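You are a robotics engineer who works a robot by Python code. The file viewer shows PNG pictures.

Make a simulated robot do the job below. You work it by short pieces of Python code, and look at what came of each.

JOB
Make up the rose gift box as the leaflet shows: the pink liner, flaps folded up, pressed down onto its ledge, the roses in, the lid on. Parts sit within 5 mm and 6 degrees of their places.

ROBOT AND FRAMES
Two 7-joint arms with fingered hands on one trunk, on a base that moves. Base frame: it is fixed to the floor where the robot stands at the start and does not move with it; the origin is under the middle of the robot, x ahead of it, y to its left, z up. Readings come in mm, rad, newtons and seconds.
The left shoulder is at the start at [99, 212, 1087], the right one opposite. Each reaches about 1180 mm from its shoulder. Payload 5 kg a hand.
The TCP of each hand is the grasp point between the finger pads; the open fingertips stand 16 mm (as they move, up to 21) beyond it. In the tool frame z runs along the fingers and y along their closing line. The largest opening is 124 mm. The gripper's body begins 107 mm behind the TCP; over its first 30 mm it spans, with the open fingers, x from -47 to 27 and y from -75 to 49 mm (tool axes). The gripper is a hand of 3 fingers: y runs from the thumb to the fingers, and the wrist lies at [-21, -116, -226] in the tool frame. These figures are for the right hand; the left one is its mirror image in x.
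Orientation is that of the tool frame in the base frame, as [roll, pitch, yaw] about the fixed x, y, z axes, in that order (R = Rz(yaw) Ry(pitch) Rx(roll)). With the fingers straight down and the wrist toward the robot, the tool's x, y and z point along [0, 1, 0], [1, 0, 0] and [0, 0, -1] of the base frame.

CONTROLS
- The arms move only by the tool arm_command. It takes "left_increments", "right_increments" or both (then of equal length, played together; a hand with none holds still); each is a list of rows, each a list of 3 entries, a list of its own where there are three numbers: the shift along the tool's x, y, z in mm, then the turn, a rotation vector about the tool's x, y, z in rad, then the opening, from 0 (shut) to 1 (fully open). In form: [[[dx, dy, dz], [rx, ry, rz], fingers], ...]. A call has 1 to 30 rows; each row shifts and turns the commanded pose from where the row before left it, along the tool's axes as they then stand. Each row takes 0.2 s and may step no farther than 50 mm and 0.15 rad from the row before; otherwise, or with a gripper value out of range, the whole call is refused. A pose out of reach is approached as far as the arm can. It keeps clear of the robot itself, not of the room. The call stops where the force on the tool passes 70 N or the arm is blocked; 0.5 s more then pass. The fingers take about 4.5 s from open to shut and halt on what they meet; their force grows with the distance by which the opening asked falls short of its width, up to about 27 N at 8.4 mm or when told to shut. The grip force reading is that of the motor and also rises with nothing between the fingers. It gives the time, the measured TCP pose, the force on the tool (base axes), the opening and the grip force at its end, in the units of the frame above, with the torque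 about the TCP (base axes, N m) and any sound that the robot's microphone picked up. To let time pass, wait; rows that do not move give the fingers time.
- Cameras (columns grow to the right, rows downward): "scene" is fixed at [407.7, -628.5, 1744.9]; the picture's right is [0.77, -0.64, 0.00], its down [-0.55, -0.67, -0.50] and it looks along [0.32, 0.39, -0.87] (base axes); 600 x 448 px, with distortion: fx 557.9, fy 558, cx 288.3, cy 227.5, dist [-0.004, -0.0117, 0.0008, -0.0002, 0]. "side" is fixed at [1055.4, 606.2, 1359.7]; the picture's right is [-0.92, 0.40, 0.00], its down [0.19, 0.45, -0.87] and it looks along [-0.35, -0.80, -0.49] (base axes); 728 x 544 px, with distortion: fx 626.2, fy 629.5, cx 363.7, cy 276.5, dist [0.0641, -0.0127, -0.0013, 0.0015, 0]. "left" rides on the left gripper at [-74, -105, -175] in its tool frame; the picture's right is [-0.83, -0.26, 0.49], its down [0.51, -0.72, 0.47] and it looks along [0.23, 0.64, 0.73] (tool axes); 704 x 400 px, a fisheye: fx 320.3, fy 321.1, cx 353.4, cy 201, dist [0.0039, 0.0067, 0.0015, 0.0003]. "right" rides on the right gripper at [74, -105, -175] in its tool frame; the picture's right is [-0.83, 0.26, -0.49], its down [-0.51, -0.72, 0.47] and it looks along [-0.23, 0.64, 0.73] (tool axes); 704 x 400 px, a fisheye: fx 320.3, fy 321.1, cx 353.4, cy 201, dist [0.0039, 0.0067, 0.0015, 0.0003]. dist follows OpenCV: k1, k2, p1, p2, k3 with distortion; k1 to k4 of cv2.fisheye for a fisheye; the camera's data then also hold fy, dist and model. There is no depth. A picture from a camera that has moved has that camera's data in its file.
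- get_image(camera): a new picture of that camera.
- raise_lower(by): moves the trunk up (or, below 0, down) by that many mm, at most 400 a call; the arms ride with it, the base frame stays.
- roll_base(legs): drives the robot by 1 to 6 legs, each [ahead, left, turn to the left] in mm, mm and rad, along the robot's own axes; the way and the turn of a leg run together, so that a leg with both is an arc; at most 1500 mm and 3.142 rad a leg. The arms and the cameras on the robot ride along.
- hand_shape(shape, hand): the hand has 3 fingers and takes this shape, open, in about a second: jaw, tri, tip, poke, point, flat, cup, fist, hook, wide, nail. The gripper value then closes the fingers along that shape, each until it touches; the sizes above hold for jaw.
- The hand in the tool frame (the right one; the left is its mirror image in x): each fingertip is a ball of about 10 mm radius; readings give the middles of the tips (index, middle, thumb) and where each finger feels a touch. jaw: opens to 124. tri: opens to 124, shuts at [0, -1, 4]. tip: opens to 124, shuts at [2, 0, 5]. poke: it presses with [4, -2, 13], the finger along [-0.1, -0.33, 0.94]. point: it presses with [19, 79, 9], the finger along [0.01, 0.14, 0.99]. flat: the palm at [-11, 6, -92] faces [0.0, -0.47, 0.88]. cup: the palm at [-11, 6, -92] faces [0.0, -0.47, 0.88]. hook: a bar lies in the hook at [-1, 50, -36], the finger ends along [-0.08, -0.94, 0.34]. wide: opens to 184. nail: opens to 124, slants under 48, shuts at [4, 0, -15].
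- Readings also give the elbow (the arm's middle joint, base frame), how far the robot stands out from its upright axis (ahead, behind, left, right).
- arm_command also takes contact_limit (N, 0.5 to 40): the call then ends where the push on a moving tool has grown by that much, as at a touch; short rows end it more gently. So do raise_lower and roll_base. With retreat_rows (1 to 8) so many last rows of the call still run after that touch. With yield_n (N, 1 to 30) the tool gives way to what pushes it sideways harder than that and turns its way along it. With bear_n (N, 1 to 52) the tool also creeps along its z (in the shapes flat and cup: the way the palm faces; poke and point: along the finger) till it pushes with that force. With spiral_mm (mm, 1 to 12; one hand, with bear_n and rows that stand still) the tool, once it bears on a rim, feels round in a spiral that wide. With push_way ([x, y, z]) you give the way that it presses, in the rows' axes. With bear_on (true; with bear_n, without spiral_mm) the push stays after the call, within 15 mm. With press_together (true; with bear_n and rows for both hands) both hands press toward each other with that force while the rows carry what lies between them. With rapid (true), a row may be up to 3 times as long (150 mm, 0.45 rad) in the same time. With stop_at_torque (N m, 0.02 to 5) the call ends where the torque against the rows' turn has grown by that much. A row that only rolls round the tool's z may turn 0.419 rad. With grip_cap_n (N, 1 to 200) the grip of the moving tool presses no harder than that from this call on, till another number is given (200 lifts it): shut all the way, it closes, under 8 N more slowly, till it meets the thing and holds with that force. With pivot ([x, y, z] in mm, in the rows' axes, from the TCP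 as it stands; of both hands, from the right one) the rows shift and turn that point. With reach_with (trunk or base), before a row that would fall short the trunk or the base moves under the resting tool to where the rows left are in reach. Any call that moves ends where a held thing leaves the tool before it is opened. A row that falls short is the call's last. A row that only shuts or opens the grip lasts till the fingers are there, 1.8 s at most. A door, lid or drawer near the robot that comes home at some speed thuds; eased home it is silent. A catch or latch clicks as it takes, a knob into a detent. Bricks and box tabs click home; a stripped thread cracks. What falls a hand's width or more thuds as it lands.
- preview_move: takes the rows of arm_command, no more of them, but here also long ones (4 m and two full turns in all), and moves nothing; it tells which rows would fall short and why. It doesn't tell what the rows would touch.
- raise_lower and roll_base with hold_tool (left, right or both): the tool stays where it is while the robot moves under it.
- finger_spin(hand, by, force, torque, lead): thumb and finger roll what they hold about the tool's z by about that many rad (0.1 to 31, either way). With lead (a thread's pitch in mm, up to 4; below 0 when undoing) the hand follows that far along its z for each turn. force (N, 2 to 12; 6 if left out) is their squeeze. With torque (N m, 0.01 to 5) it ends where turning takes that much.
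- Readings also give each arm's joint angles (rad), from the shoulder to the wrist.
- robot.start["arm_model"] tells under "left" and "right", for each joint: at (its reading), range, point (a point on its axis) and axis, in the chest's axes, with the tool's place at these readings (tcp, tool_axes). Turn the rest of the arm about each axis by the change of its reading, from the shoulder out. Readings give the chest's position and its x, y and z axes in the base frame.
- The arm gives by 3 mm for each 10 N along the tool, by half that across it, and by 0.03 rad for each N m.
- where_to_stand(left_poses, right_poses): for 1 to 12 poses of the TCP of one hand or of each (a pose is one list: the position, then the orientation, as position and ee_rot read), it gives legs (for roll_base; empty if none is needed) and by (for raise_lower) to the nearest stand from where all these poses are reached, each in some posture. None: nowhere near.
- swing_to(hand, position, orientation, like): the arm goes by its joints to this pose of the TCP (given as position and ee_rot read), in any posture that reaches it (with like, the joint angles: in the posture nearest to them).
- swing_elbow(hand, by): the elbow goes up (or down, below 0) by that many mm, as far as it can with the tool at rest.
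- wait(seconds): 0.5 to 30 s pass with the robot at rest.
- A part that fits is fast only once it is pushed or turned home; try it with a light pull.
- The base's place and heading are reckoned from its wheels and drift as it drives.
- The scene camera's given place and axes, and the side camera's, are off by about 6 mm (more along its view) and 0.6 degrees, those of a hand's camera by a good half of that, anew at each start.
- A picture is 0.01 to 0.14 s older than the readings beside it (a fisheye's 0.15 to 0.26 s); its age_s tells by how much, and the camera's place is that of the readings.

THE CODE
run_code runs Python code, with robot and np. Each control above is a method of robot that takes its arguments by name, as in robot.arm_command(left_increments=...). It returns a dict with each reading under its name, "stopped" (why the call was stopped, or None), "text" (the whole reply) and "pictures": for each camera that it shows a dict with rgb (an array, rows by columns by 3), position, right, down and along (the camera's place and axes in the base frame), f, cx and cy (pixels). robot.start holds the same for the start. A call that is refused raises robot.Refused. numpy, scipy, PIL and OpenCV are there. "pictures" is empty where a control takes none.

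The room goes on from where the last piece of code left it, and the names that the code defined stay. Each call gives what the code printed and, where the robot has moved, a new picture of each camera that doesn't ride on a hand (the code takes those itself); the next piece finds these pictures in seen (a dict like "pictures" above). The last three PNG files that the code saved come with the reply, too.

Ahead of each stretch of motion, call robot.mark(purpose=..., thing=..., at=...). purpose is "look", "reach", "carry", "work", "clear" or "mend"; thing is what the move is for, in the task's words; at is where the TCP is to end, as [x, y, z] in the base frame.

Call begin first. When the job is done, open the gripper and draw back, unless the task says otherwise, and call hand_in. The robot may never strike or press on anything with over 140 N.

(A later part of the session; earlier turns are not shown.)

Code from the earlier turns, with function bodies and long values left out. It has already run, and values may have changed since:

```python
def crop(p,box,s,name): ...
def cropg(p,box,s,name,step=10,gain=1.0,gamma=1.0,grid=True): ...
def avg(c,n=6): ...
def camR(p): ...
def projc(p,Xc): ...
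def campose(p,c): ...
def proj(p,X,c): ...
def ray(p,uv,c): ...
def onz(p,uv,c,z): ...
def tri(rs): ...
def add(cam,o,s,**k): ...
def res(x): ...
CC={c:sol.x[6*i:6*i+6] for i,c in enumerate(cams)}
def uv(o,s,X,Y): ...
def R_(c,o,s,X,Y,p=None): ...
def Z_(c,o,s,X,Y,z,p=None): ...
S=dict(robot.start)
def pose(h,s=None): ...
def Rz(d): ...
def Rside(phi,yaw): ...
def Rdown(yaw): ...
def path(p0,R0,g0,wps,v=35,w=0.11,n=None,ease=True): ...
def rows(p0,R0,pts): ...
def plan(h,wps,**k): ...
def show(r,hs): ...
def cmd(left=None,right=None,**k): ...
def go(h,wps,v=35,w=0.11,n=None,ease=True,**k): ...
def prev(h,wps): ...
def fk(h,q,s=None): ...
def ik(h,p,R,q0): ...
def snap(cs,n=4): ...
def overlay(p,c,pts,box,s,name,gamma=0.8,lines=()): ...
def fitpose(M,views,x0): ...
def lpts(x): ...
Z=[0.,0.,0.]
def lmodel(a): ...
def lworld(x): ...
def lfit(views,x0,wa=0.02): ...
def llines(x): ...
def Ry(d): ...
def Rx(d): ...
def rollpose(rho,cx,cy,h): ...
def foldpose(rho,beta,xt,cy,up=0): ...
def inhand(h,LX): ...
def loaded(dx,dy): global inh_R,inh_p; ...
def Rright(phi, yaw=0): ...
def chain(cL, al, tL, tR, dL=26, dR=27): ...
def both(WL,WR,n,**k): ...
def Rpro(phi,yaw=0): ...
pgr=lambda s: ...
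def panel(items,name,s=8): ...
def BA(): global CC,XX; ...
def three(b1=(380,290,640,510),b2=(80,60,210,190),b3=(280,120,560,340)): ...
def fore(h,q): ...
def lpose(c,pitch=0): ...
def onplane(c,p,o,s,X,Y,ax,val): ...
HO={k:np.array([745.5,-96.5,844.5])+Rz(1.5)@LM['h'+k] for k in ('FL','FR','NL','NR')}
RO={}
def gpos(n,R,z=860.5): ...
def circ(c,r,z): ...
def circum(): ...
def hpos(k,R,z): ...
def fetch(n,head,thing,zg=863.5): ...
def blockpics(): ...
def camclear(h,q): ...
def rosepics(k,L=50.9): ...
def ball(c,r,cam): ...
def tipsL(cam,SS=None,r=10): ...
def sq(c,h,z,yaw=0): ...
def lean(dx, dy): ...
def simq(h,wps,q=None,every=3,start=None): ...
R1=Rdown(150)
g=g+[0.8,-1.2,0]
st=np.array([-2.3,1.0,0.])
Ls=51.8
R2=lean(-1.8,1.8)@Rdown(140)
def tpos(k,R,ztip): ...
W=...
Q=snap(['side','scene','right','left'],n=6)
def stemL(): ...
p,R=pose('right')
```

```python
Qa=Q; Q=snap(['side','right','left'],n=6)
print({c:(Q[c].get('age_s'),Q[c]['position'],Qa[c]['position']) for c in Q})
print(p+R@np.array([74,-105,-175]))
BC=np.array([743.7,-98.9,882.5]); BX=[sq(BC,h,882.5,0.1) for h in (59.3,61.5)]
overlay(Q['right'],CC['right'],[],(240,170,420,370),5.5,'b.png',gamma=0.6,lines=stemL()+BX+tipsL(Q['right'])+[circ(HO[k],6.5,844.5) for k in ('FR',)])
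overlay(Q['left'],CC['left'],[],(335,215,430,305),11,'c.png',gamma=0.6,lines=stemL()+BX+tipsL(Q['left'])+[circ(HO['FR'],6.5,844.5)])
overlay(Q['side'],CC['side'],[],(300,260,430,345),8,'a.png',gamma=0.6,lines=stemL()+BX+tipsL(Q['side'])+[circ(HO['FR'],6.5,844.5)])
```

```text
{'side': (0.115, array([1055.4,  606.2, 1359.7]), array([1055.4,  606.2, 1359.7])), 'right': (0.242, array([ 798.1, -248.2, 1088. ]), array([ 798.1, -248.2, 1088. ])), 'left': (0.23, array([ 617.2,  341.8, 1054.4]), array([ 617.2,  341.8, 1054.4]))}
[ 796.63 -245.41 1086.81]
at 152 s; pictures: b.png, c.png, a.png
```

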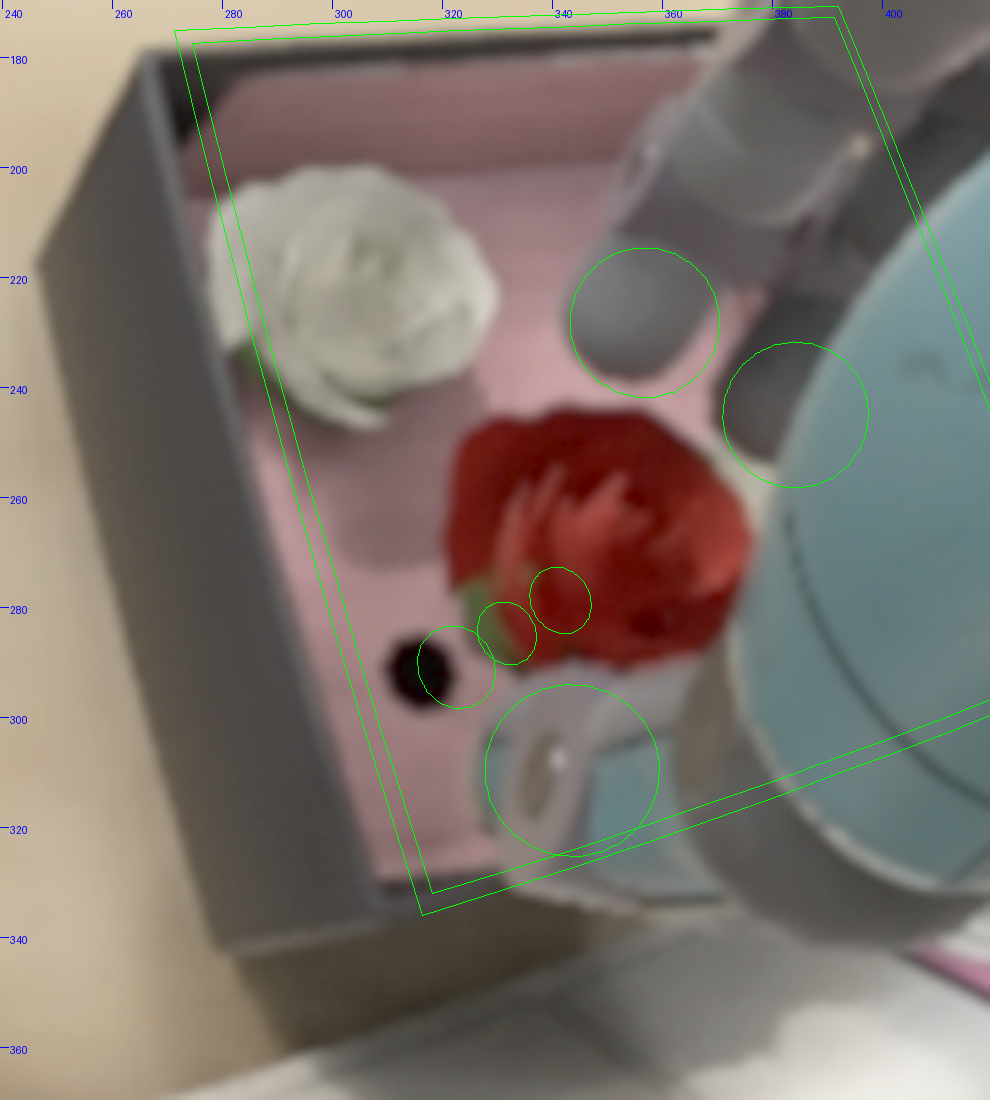

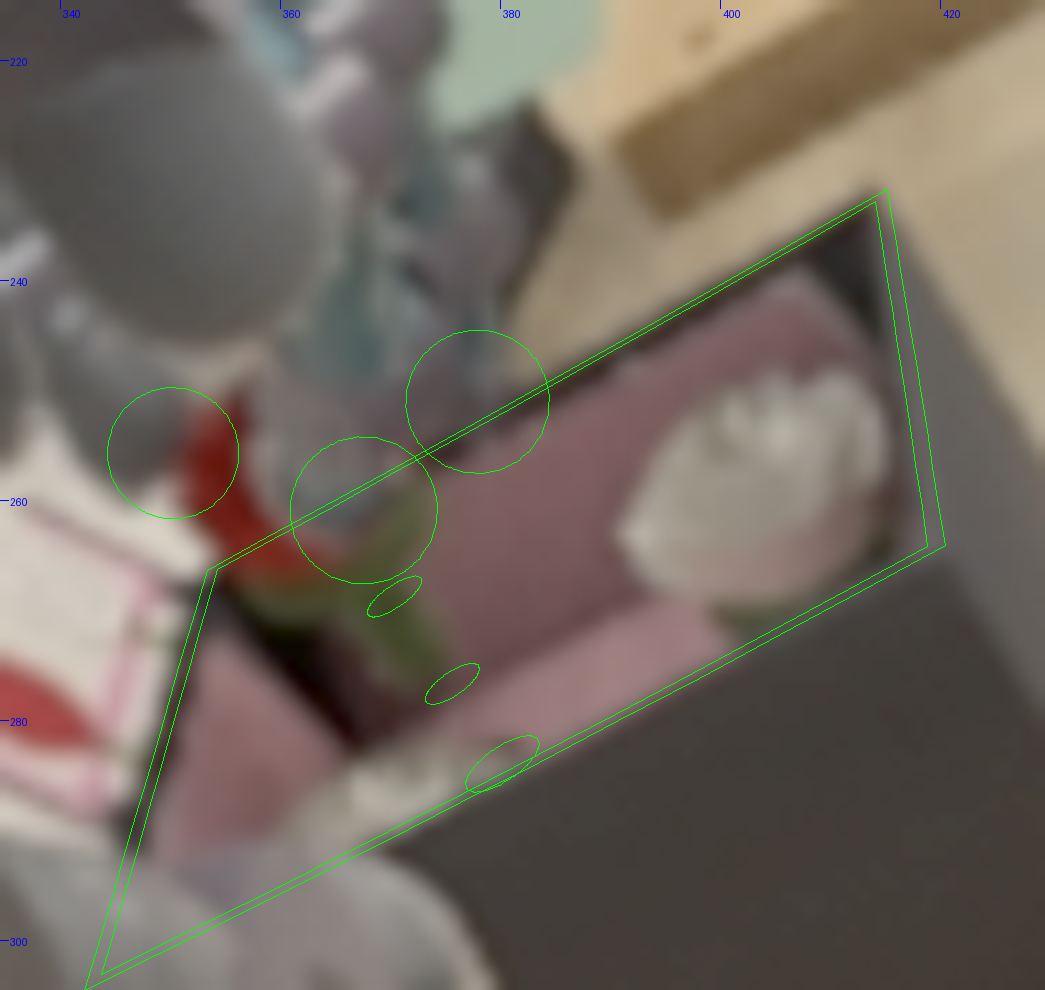

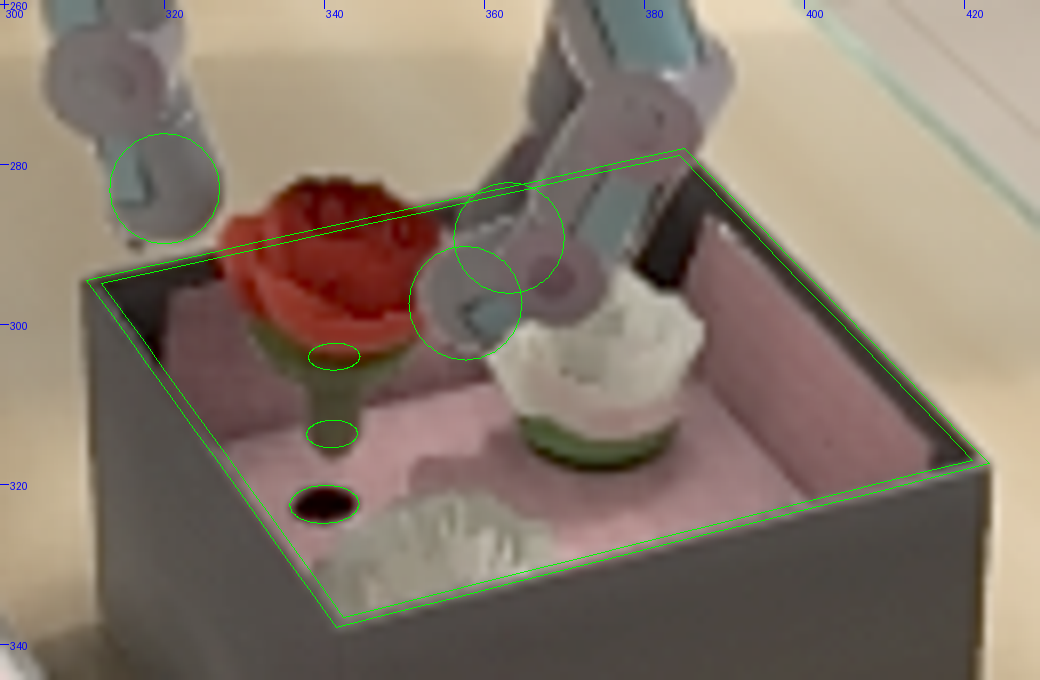

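```python
import time
time.sleep(0.3)
Q=snap(['side','right','left'],n=4)
overlay(Q['right'],CC['right'],[],(240,170,420,370),5.5,'b.png',gamma=0.6,lines=stemL()+BX+tipsL(Q['right'])+[circ(HO[k],6.5,844.5) for k in ('FR',)])
overlay(Q['left'],CC['left'],[],(335,215,430,305),11,'c.png',gamma=0.6,lines=stemL()+BX+tipsL(Q['left'])+[circ(HO['FR'],6.5,844.5)])
overlay(Q['side'],CC['side'],[],(300,265,380,340),13,'a.png',gamma=0.6,lines=stemL()+BX+tipsL(Q['side'])+[circ(HO['FR'],6.5,844.5)])
```

```text
at 152 s; pictures: b.png, c.png, a.png
```

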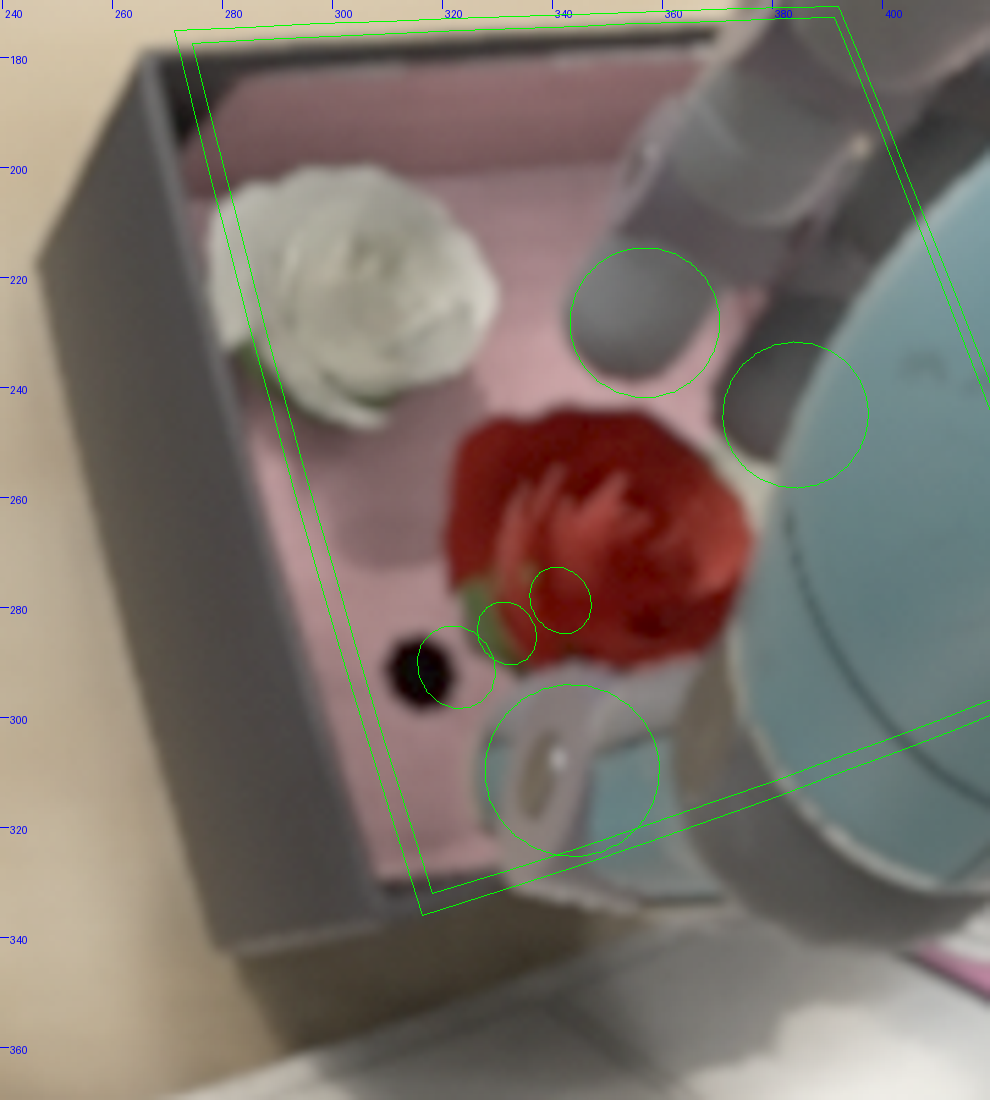

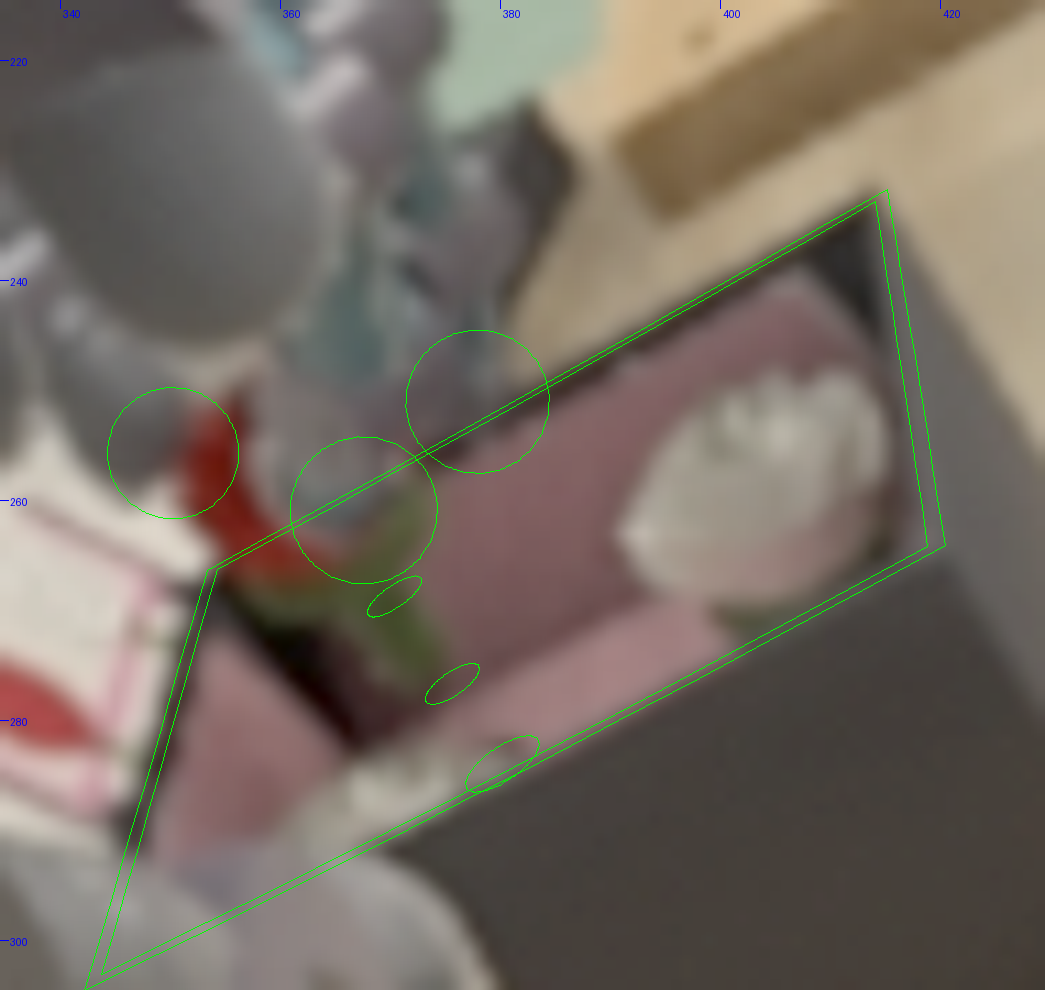

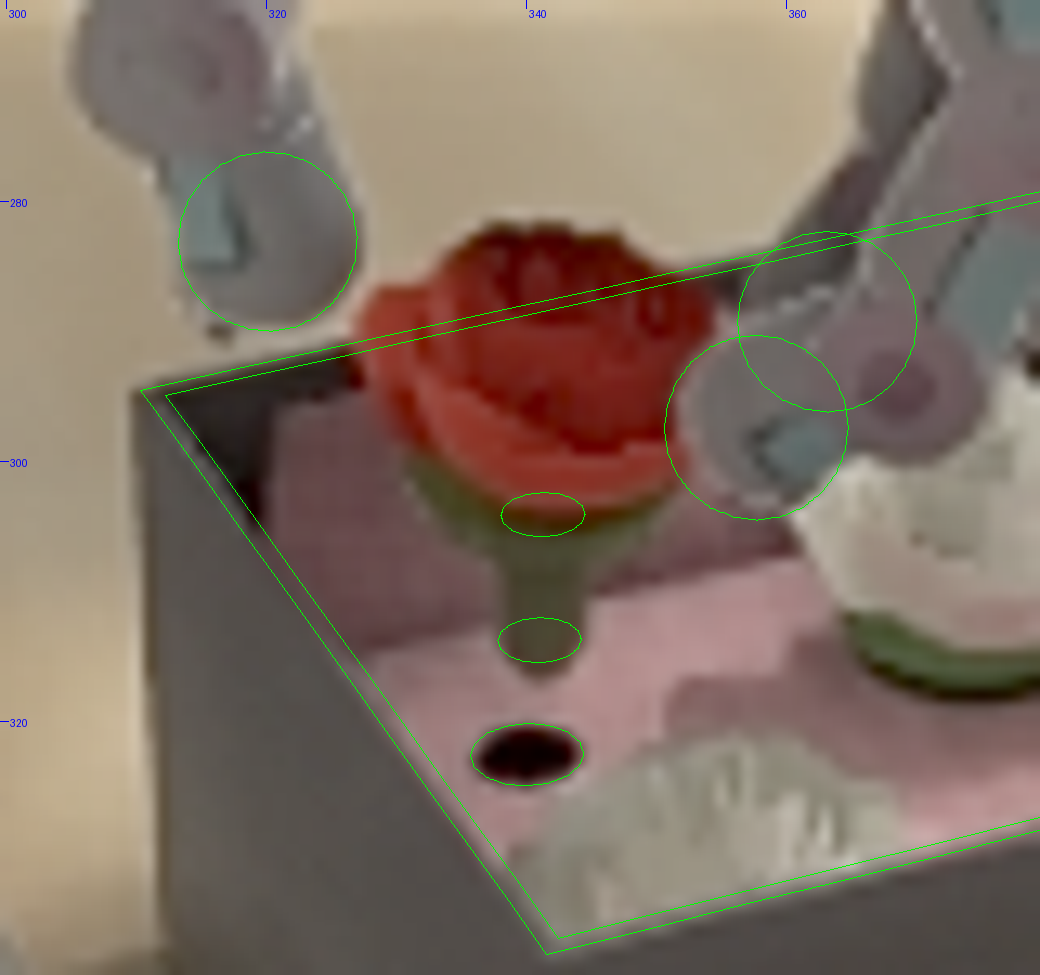

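```python
p,R=pose('right')
r=cmd(right=rows(p,R,[(p+[0.6,-0.8,-3],R,.15),(p+[1.0,-1.4,-5.5],R,.15),(p+[1.0,-1.4,-7],R,.15),(p+[1.0,-1.4,-7.5],R,.15)]),contact_limit=2.5)
Q=snap(['side','right','left'],n=4)
p,R=pose('right'); print('tip',p+R@(st+[0,0,Ls]),HO['FR'])
overlay(Q['right'],CC['right'],[],(240,170,420,370),5.5,'b.png',gamma=0.6,lines=stemL()+BX+tipsL(Q['right'])+[circ(HO[k],6.5,844.5) for k in ('FR',)])
overlay(Q['left'],CC['left'],[],(335,215,430,305),11,'c.png',gamma=0.6,lines=stemL()+BX+tipsL(Q['left'])+[circ(HO['FR'],6.5,844.5)])
overlay(Q['side'],CC['side'],[],(300,265,380,340),13,'a.png',gamma=0.6,lines=stemL()+BX+tipsL(Q['side'])+[circ(HO['FR'],6.5,844.5)])
```

```text
t 153.0 stopped: None
  right {'position': [769.9, -128.5, 900.7], 'ee_rot': [-3.1, 0.002, -2.26], 'force': [-0.7, -0.2, 0.5], 'moment': [-0.02, -0.02, -0.01], 'opening': 41.2, 'grasp_force': 5.0, 'shape': 'jaw', 'fingertips': [[8.1, 30.3, 5.1], [-16.8, 29.3, 4.6], [0.0, -32.7, 2.8]], 'touch': [[6.0, 22.9, 5.0], [-12.3, 22.4, 3.8], [-2.3, -24.5, 3.4]], 'joint angles': [2.477, 0.559, -1.948, 1.332, 2.449, -1.538, -1.806], 'elbow': [508.4, -435.0, 1191.8]}
  right joints allow a turn about the tool's z of [1.571, -1.396]
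tip [ 772.32 -127.38  848.91] [ 772.1  -126.64  844.5 ]
at 153 s; pictures: scene, side, b.png, c.png, a.png
```

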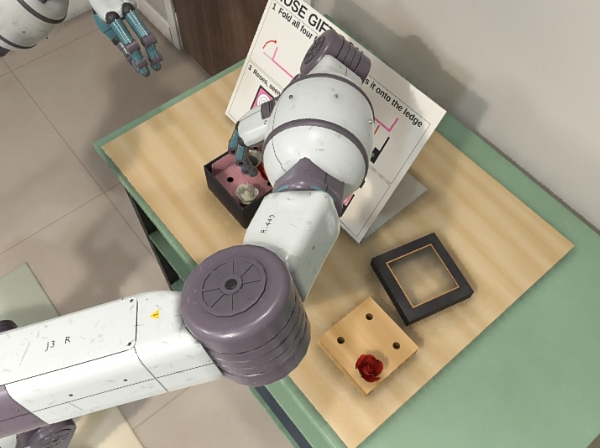

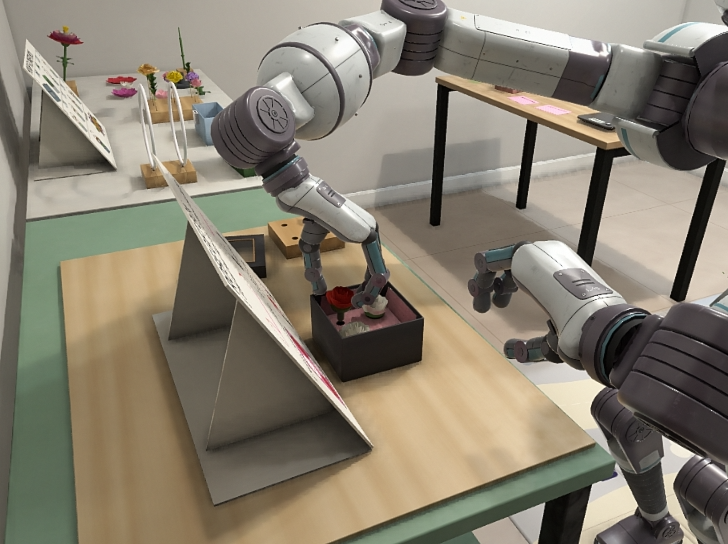

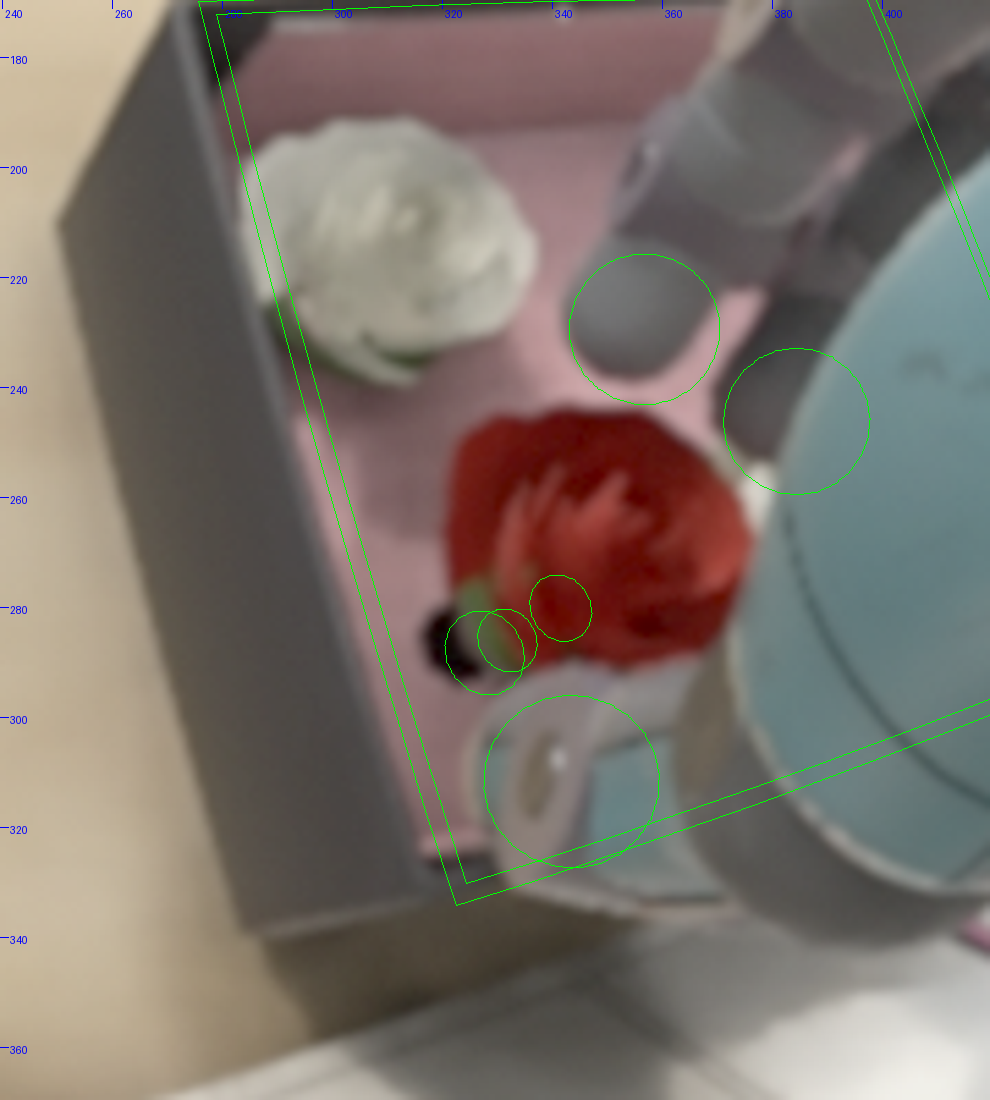

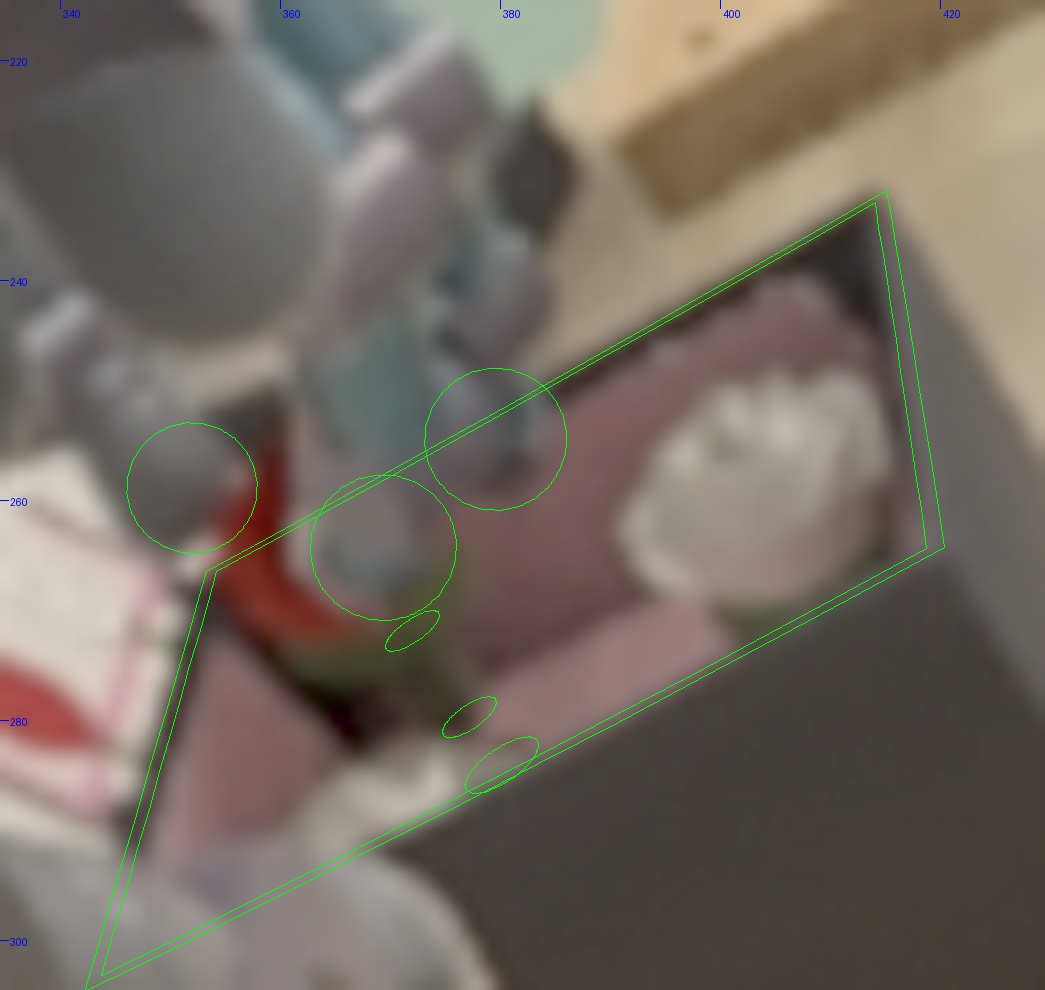

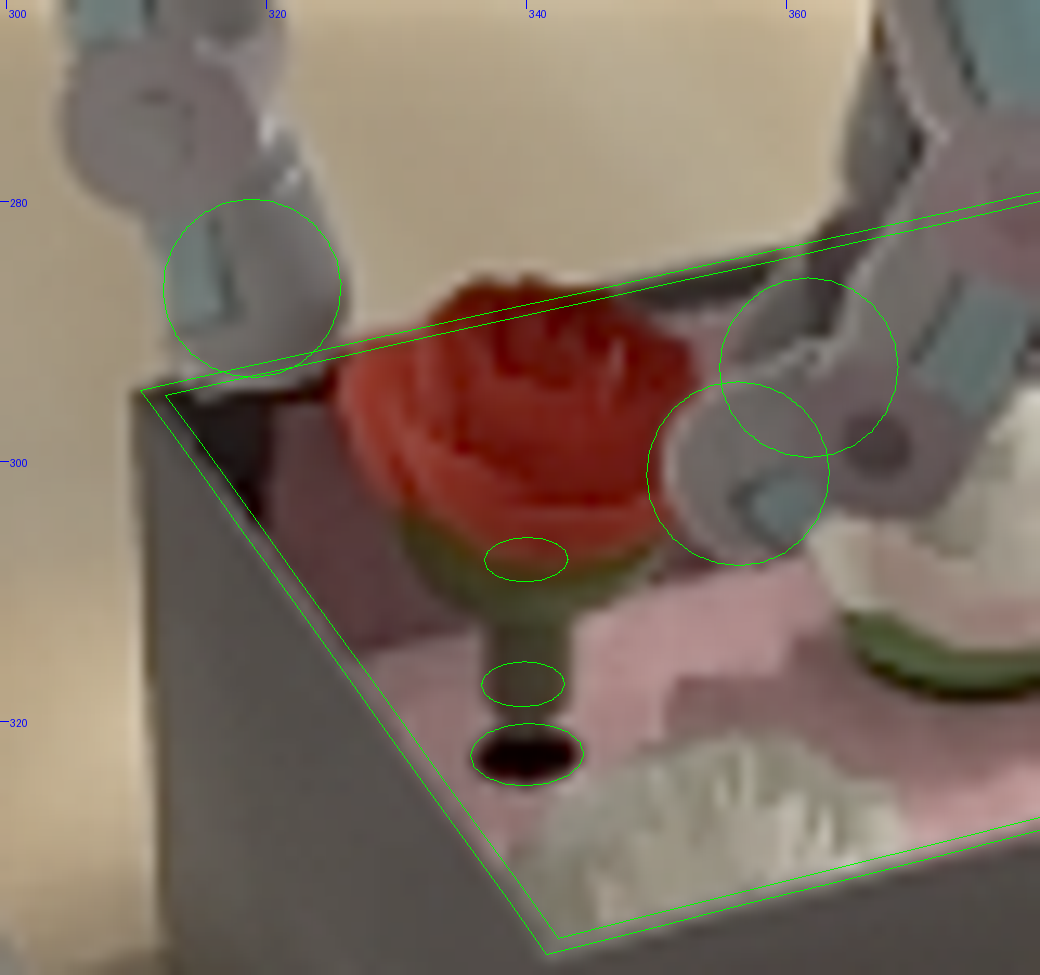

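```python
p,R=pose('right'); tipT=st+[0,0,Ls]; tip=p+R@tipT
pts=[]
for d,a in ((2.5,.4),(5,.8),(7.5,1.),(9.5,1.),(11.5,1.),(13,1.)):
    R3=lean(-1.7*a,0.3*a)@R; pts.append((tip+[-0.4*a,0,-d]-R3@tipT,R3,.15))
r=cmd(right=rows(p,R,pts),contact_limit=2.5)
Q=snap(['side','right','left'],n=4)
p,R=pose('right'); print('tip',p+R@(st+[0,0,Ls]),HO['FR'])
def pics3():
    overlay(Q['right'],CC['right'],[],(240,150,420,350),5.5,'b.png',gamma=0.6)
    overlay(Q['left'],CC['left'],[],(335,215,430,305),11,'c.png',gamma=0.6,lines=BX)
    overlay(Q['side'],CC['side'],[],(300,260,430,345),8,'a.png',gamma=0.6,lines=BX)
pics3()
```

```text
t 154.7 stopped: stopped in row 6 (right hand): the force on the tool changed by as much as was asked; the commanded pose now lies on the row's line, as far along as the tool got
  right {'position': [766.7, -127.0, 890.6], 'ee_rot': [-3.071, 0.012, -2.26], 'force': [0.3, 0.6, 0.4], 'moment': [0.0, -0.01, -0.03], 'opening': 41.2, 'grasp_force': 4.4, 'shape': 'jaw', 'fingertips': [[8.1, 30.3, 5.1], [-16.8, 29.3, 4.6], [0.0, -32.7, 2.8]], 'touch': [[7.5, 23.7, 5.7], [-13.1, 22.5, 4.2], [-1.8, -24.2, 3.0]], 'joint angles': [2.473, 0.571, -1.948, 1.368, 2.416, -1.501, -1.794], 'elbow': [506.2, -441.8, 1189.0]}
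  right joints allow a turn about the tool's z of [1.571, -1.571]
  stopped in row 6 (right hand) the force on the tool changed by as much as was asked; the commanded pose now lies on the row's line, as far along as the tool got
tip [ 770.61 -126.44  838.89] [ 772.1  -126.64  844.5 ]
at 155 s; pictures: scene, side, b.png, c.png, a.png
```

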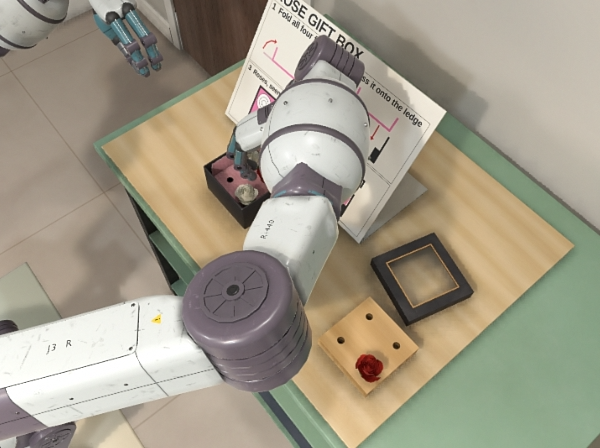

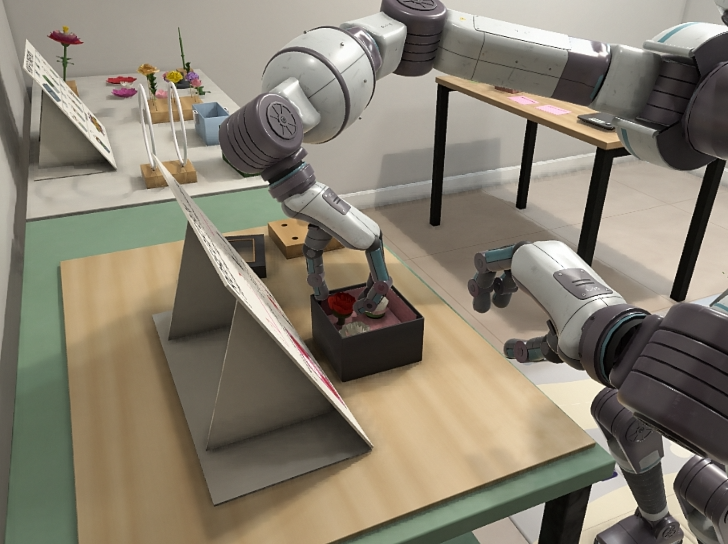

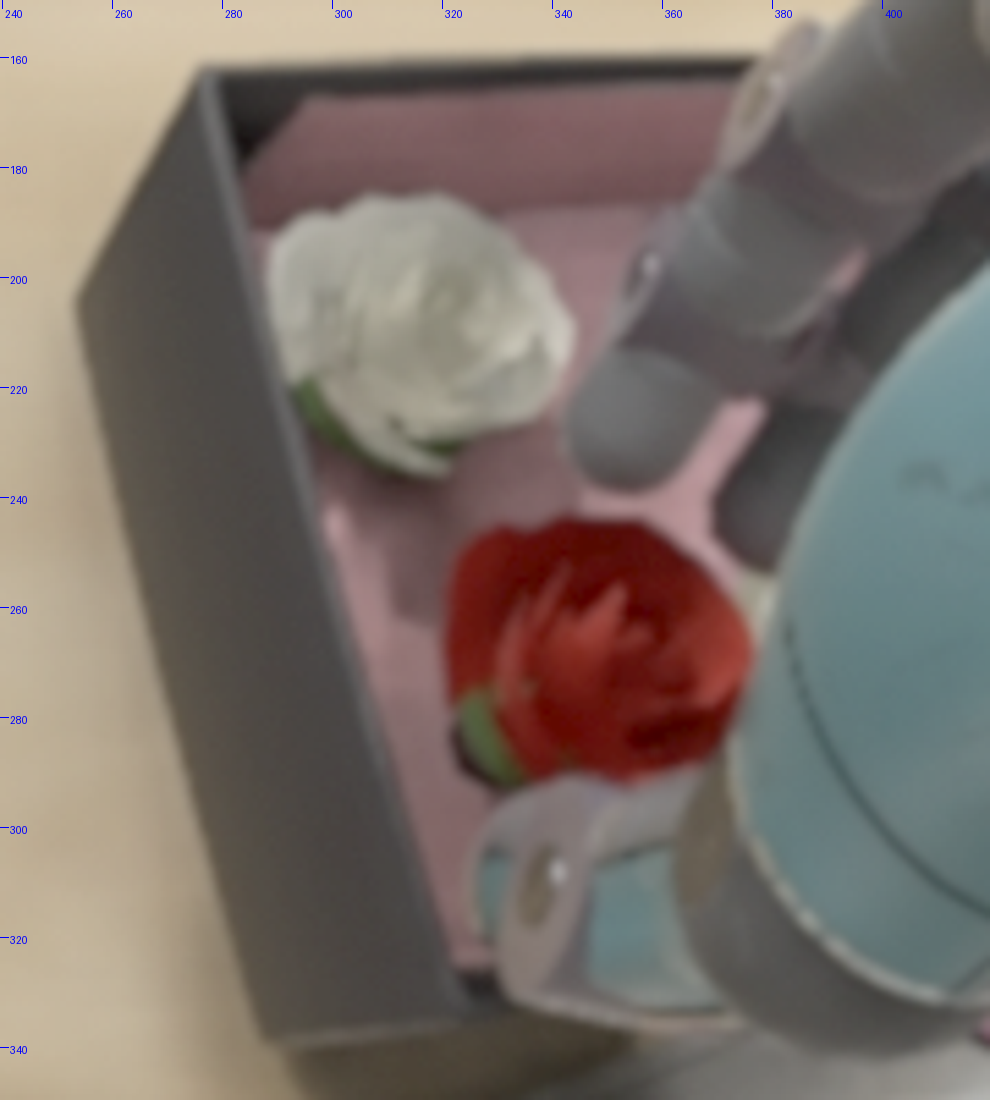

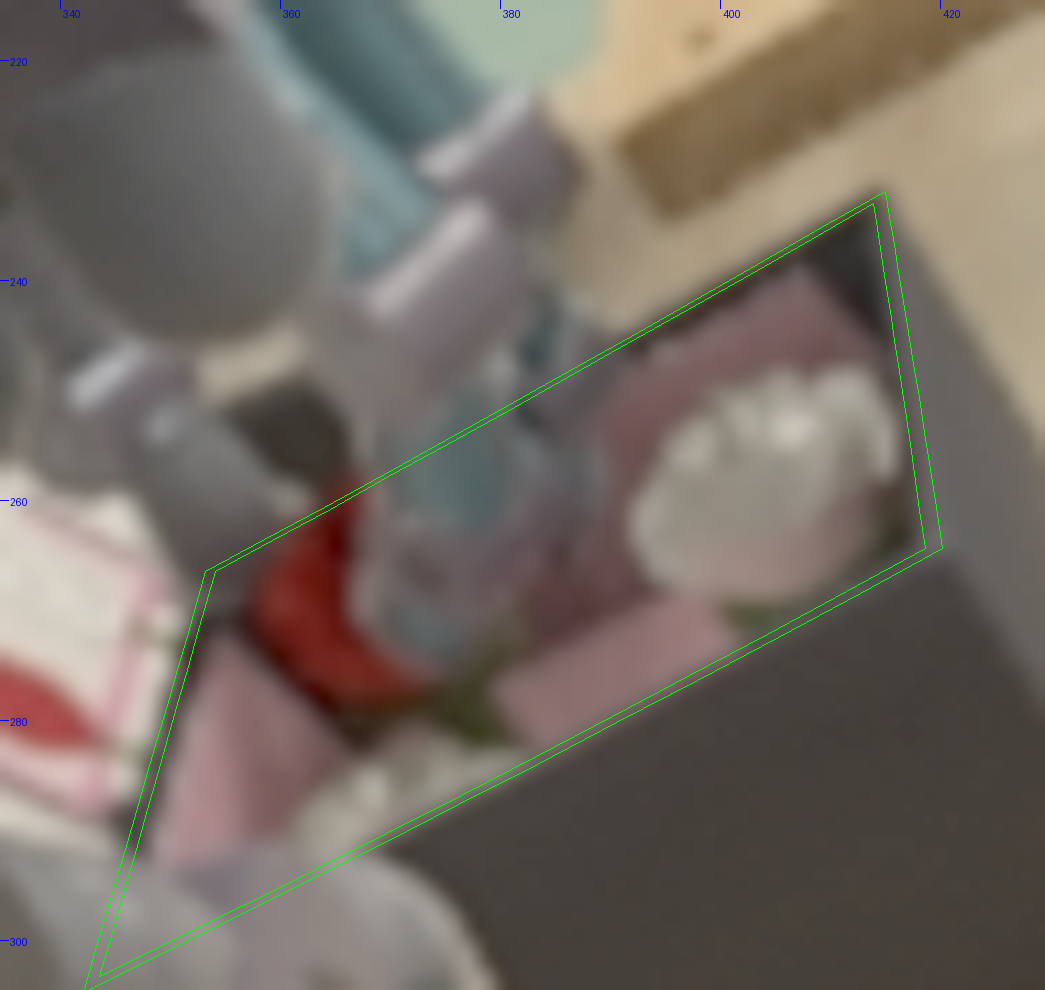

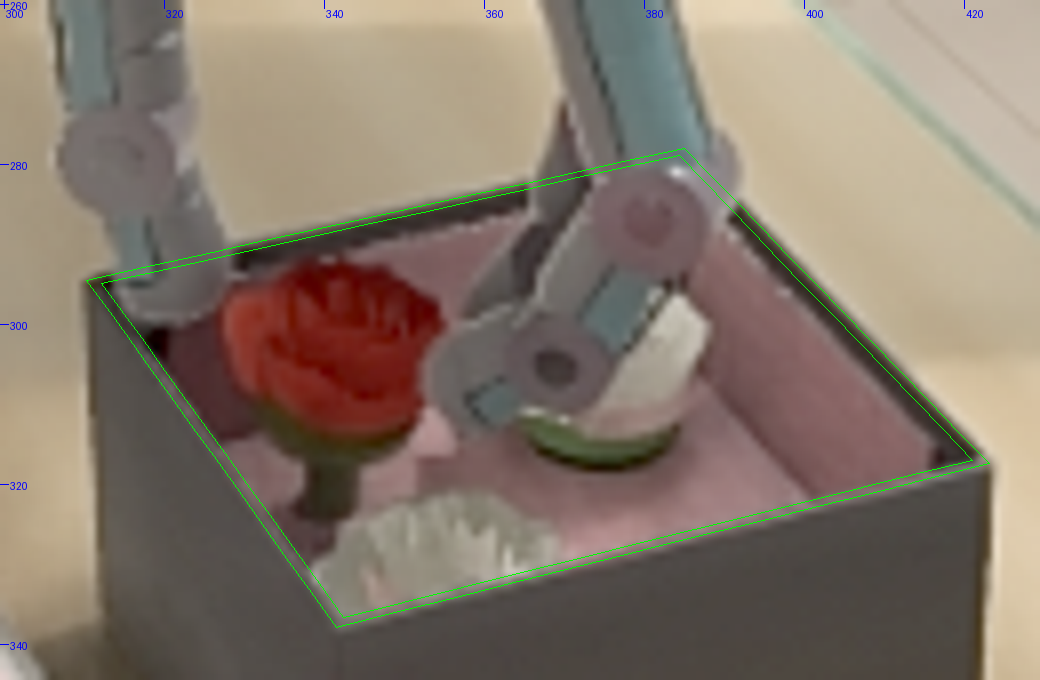

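```python
p,R=pose('right')
robot.mark(purpose='clear',thing='red rose',at=[float(x) for x in p+R@np.array([0,1,-32])])
REL=[[[0,0,0],Z,.36],[[0,.3,-.2],Z,.39],[[0,.3,-.4],Z,.39],[[0,.4,-2],Z,.39],[[0,0,-6],Z,.39],[[0,0,-12],Z,.40],[[0,0,-12],Z,.42]]
r=cmd(right=REL)
Q=snap(['side','right','left'],n=4); pics3()
```

```text
t 157.3 stopped: None
  right {'position': [762.9, -127.2, 922.0], 'ee_rot': [-3.071, 0.012, -2.26], 'force': [0.1, -0.2, -0.1], 'moment': [0.01, -0.02, -0.01], 'opening': 52.3, 'grasp_force': 0.0, 'shape': 'jaw', 'fingertips': [[8.4, 35.7, 5.4], [-16.3, 35.7, 4.8], [0.2, -37.5, 3.1]], 'joint angles': [2.505, 0.574, -1.932, 1.372, 2.431, -1.532, -1.773], 'elbow': [504.0, -441.5, 1204.2]}
  right joints allow a turn about the tool's z of [1.571, -1.571]
at 157 s; pictures: scene, side, b.png, c.png, a.png
```

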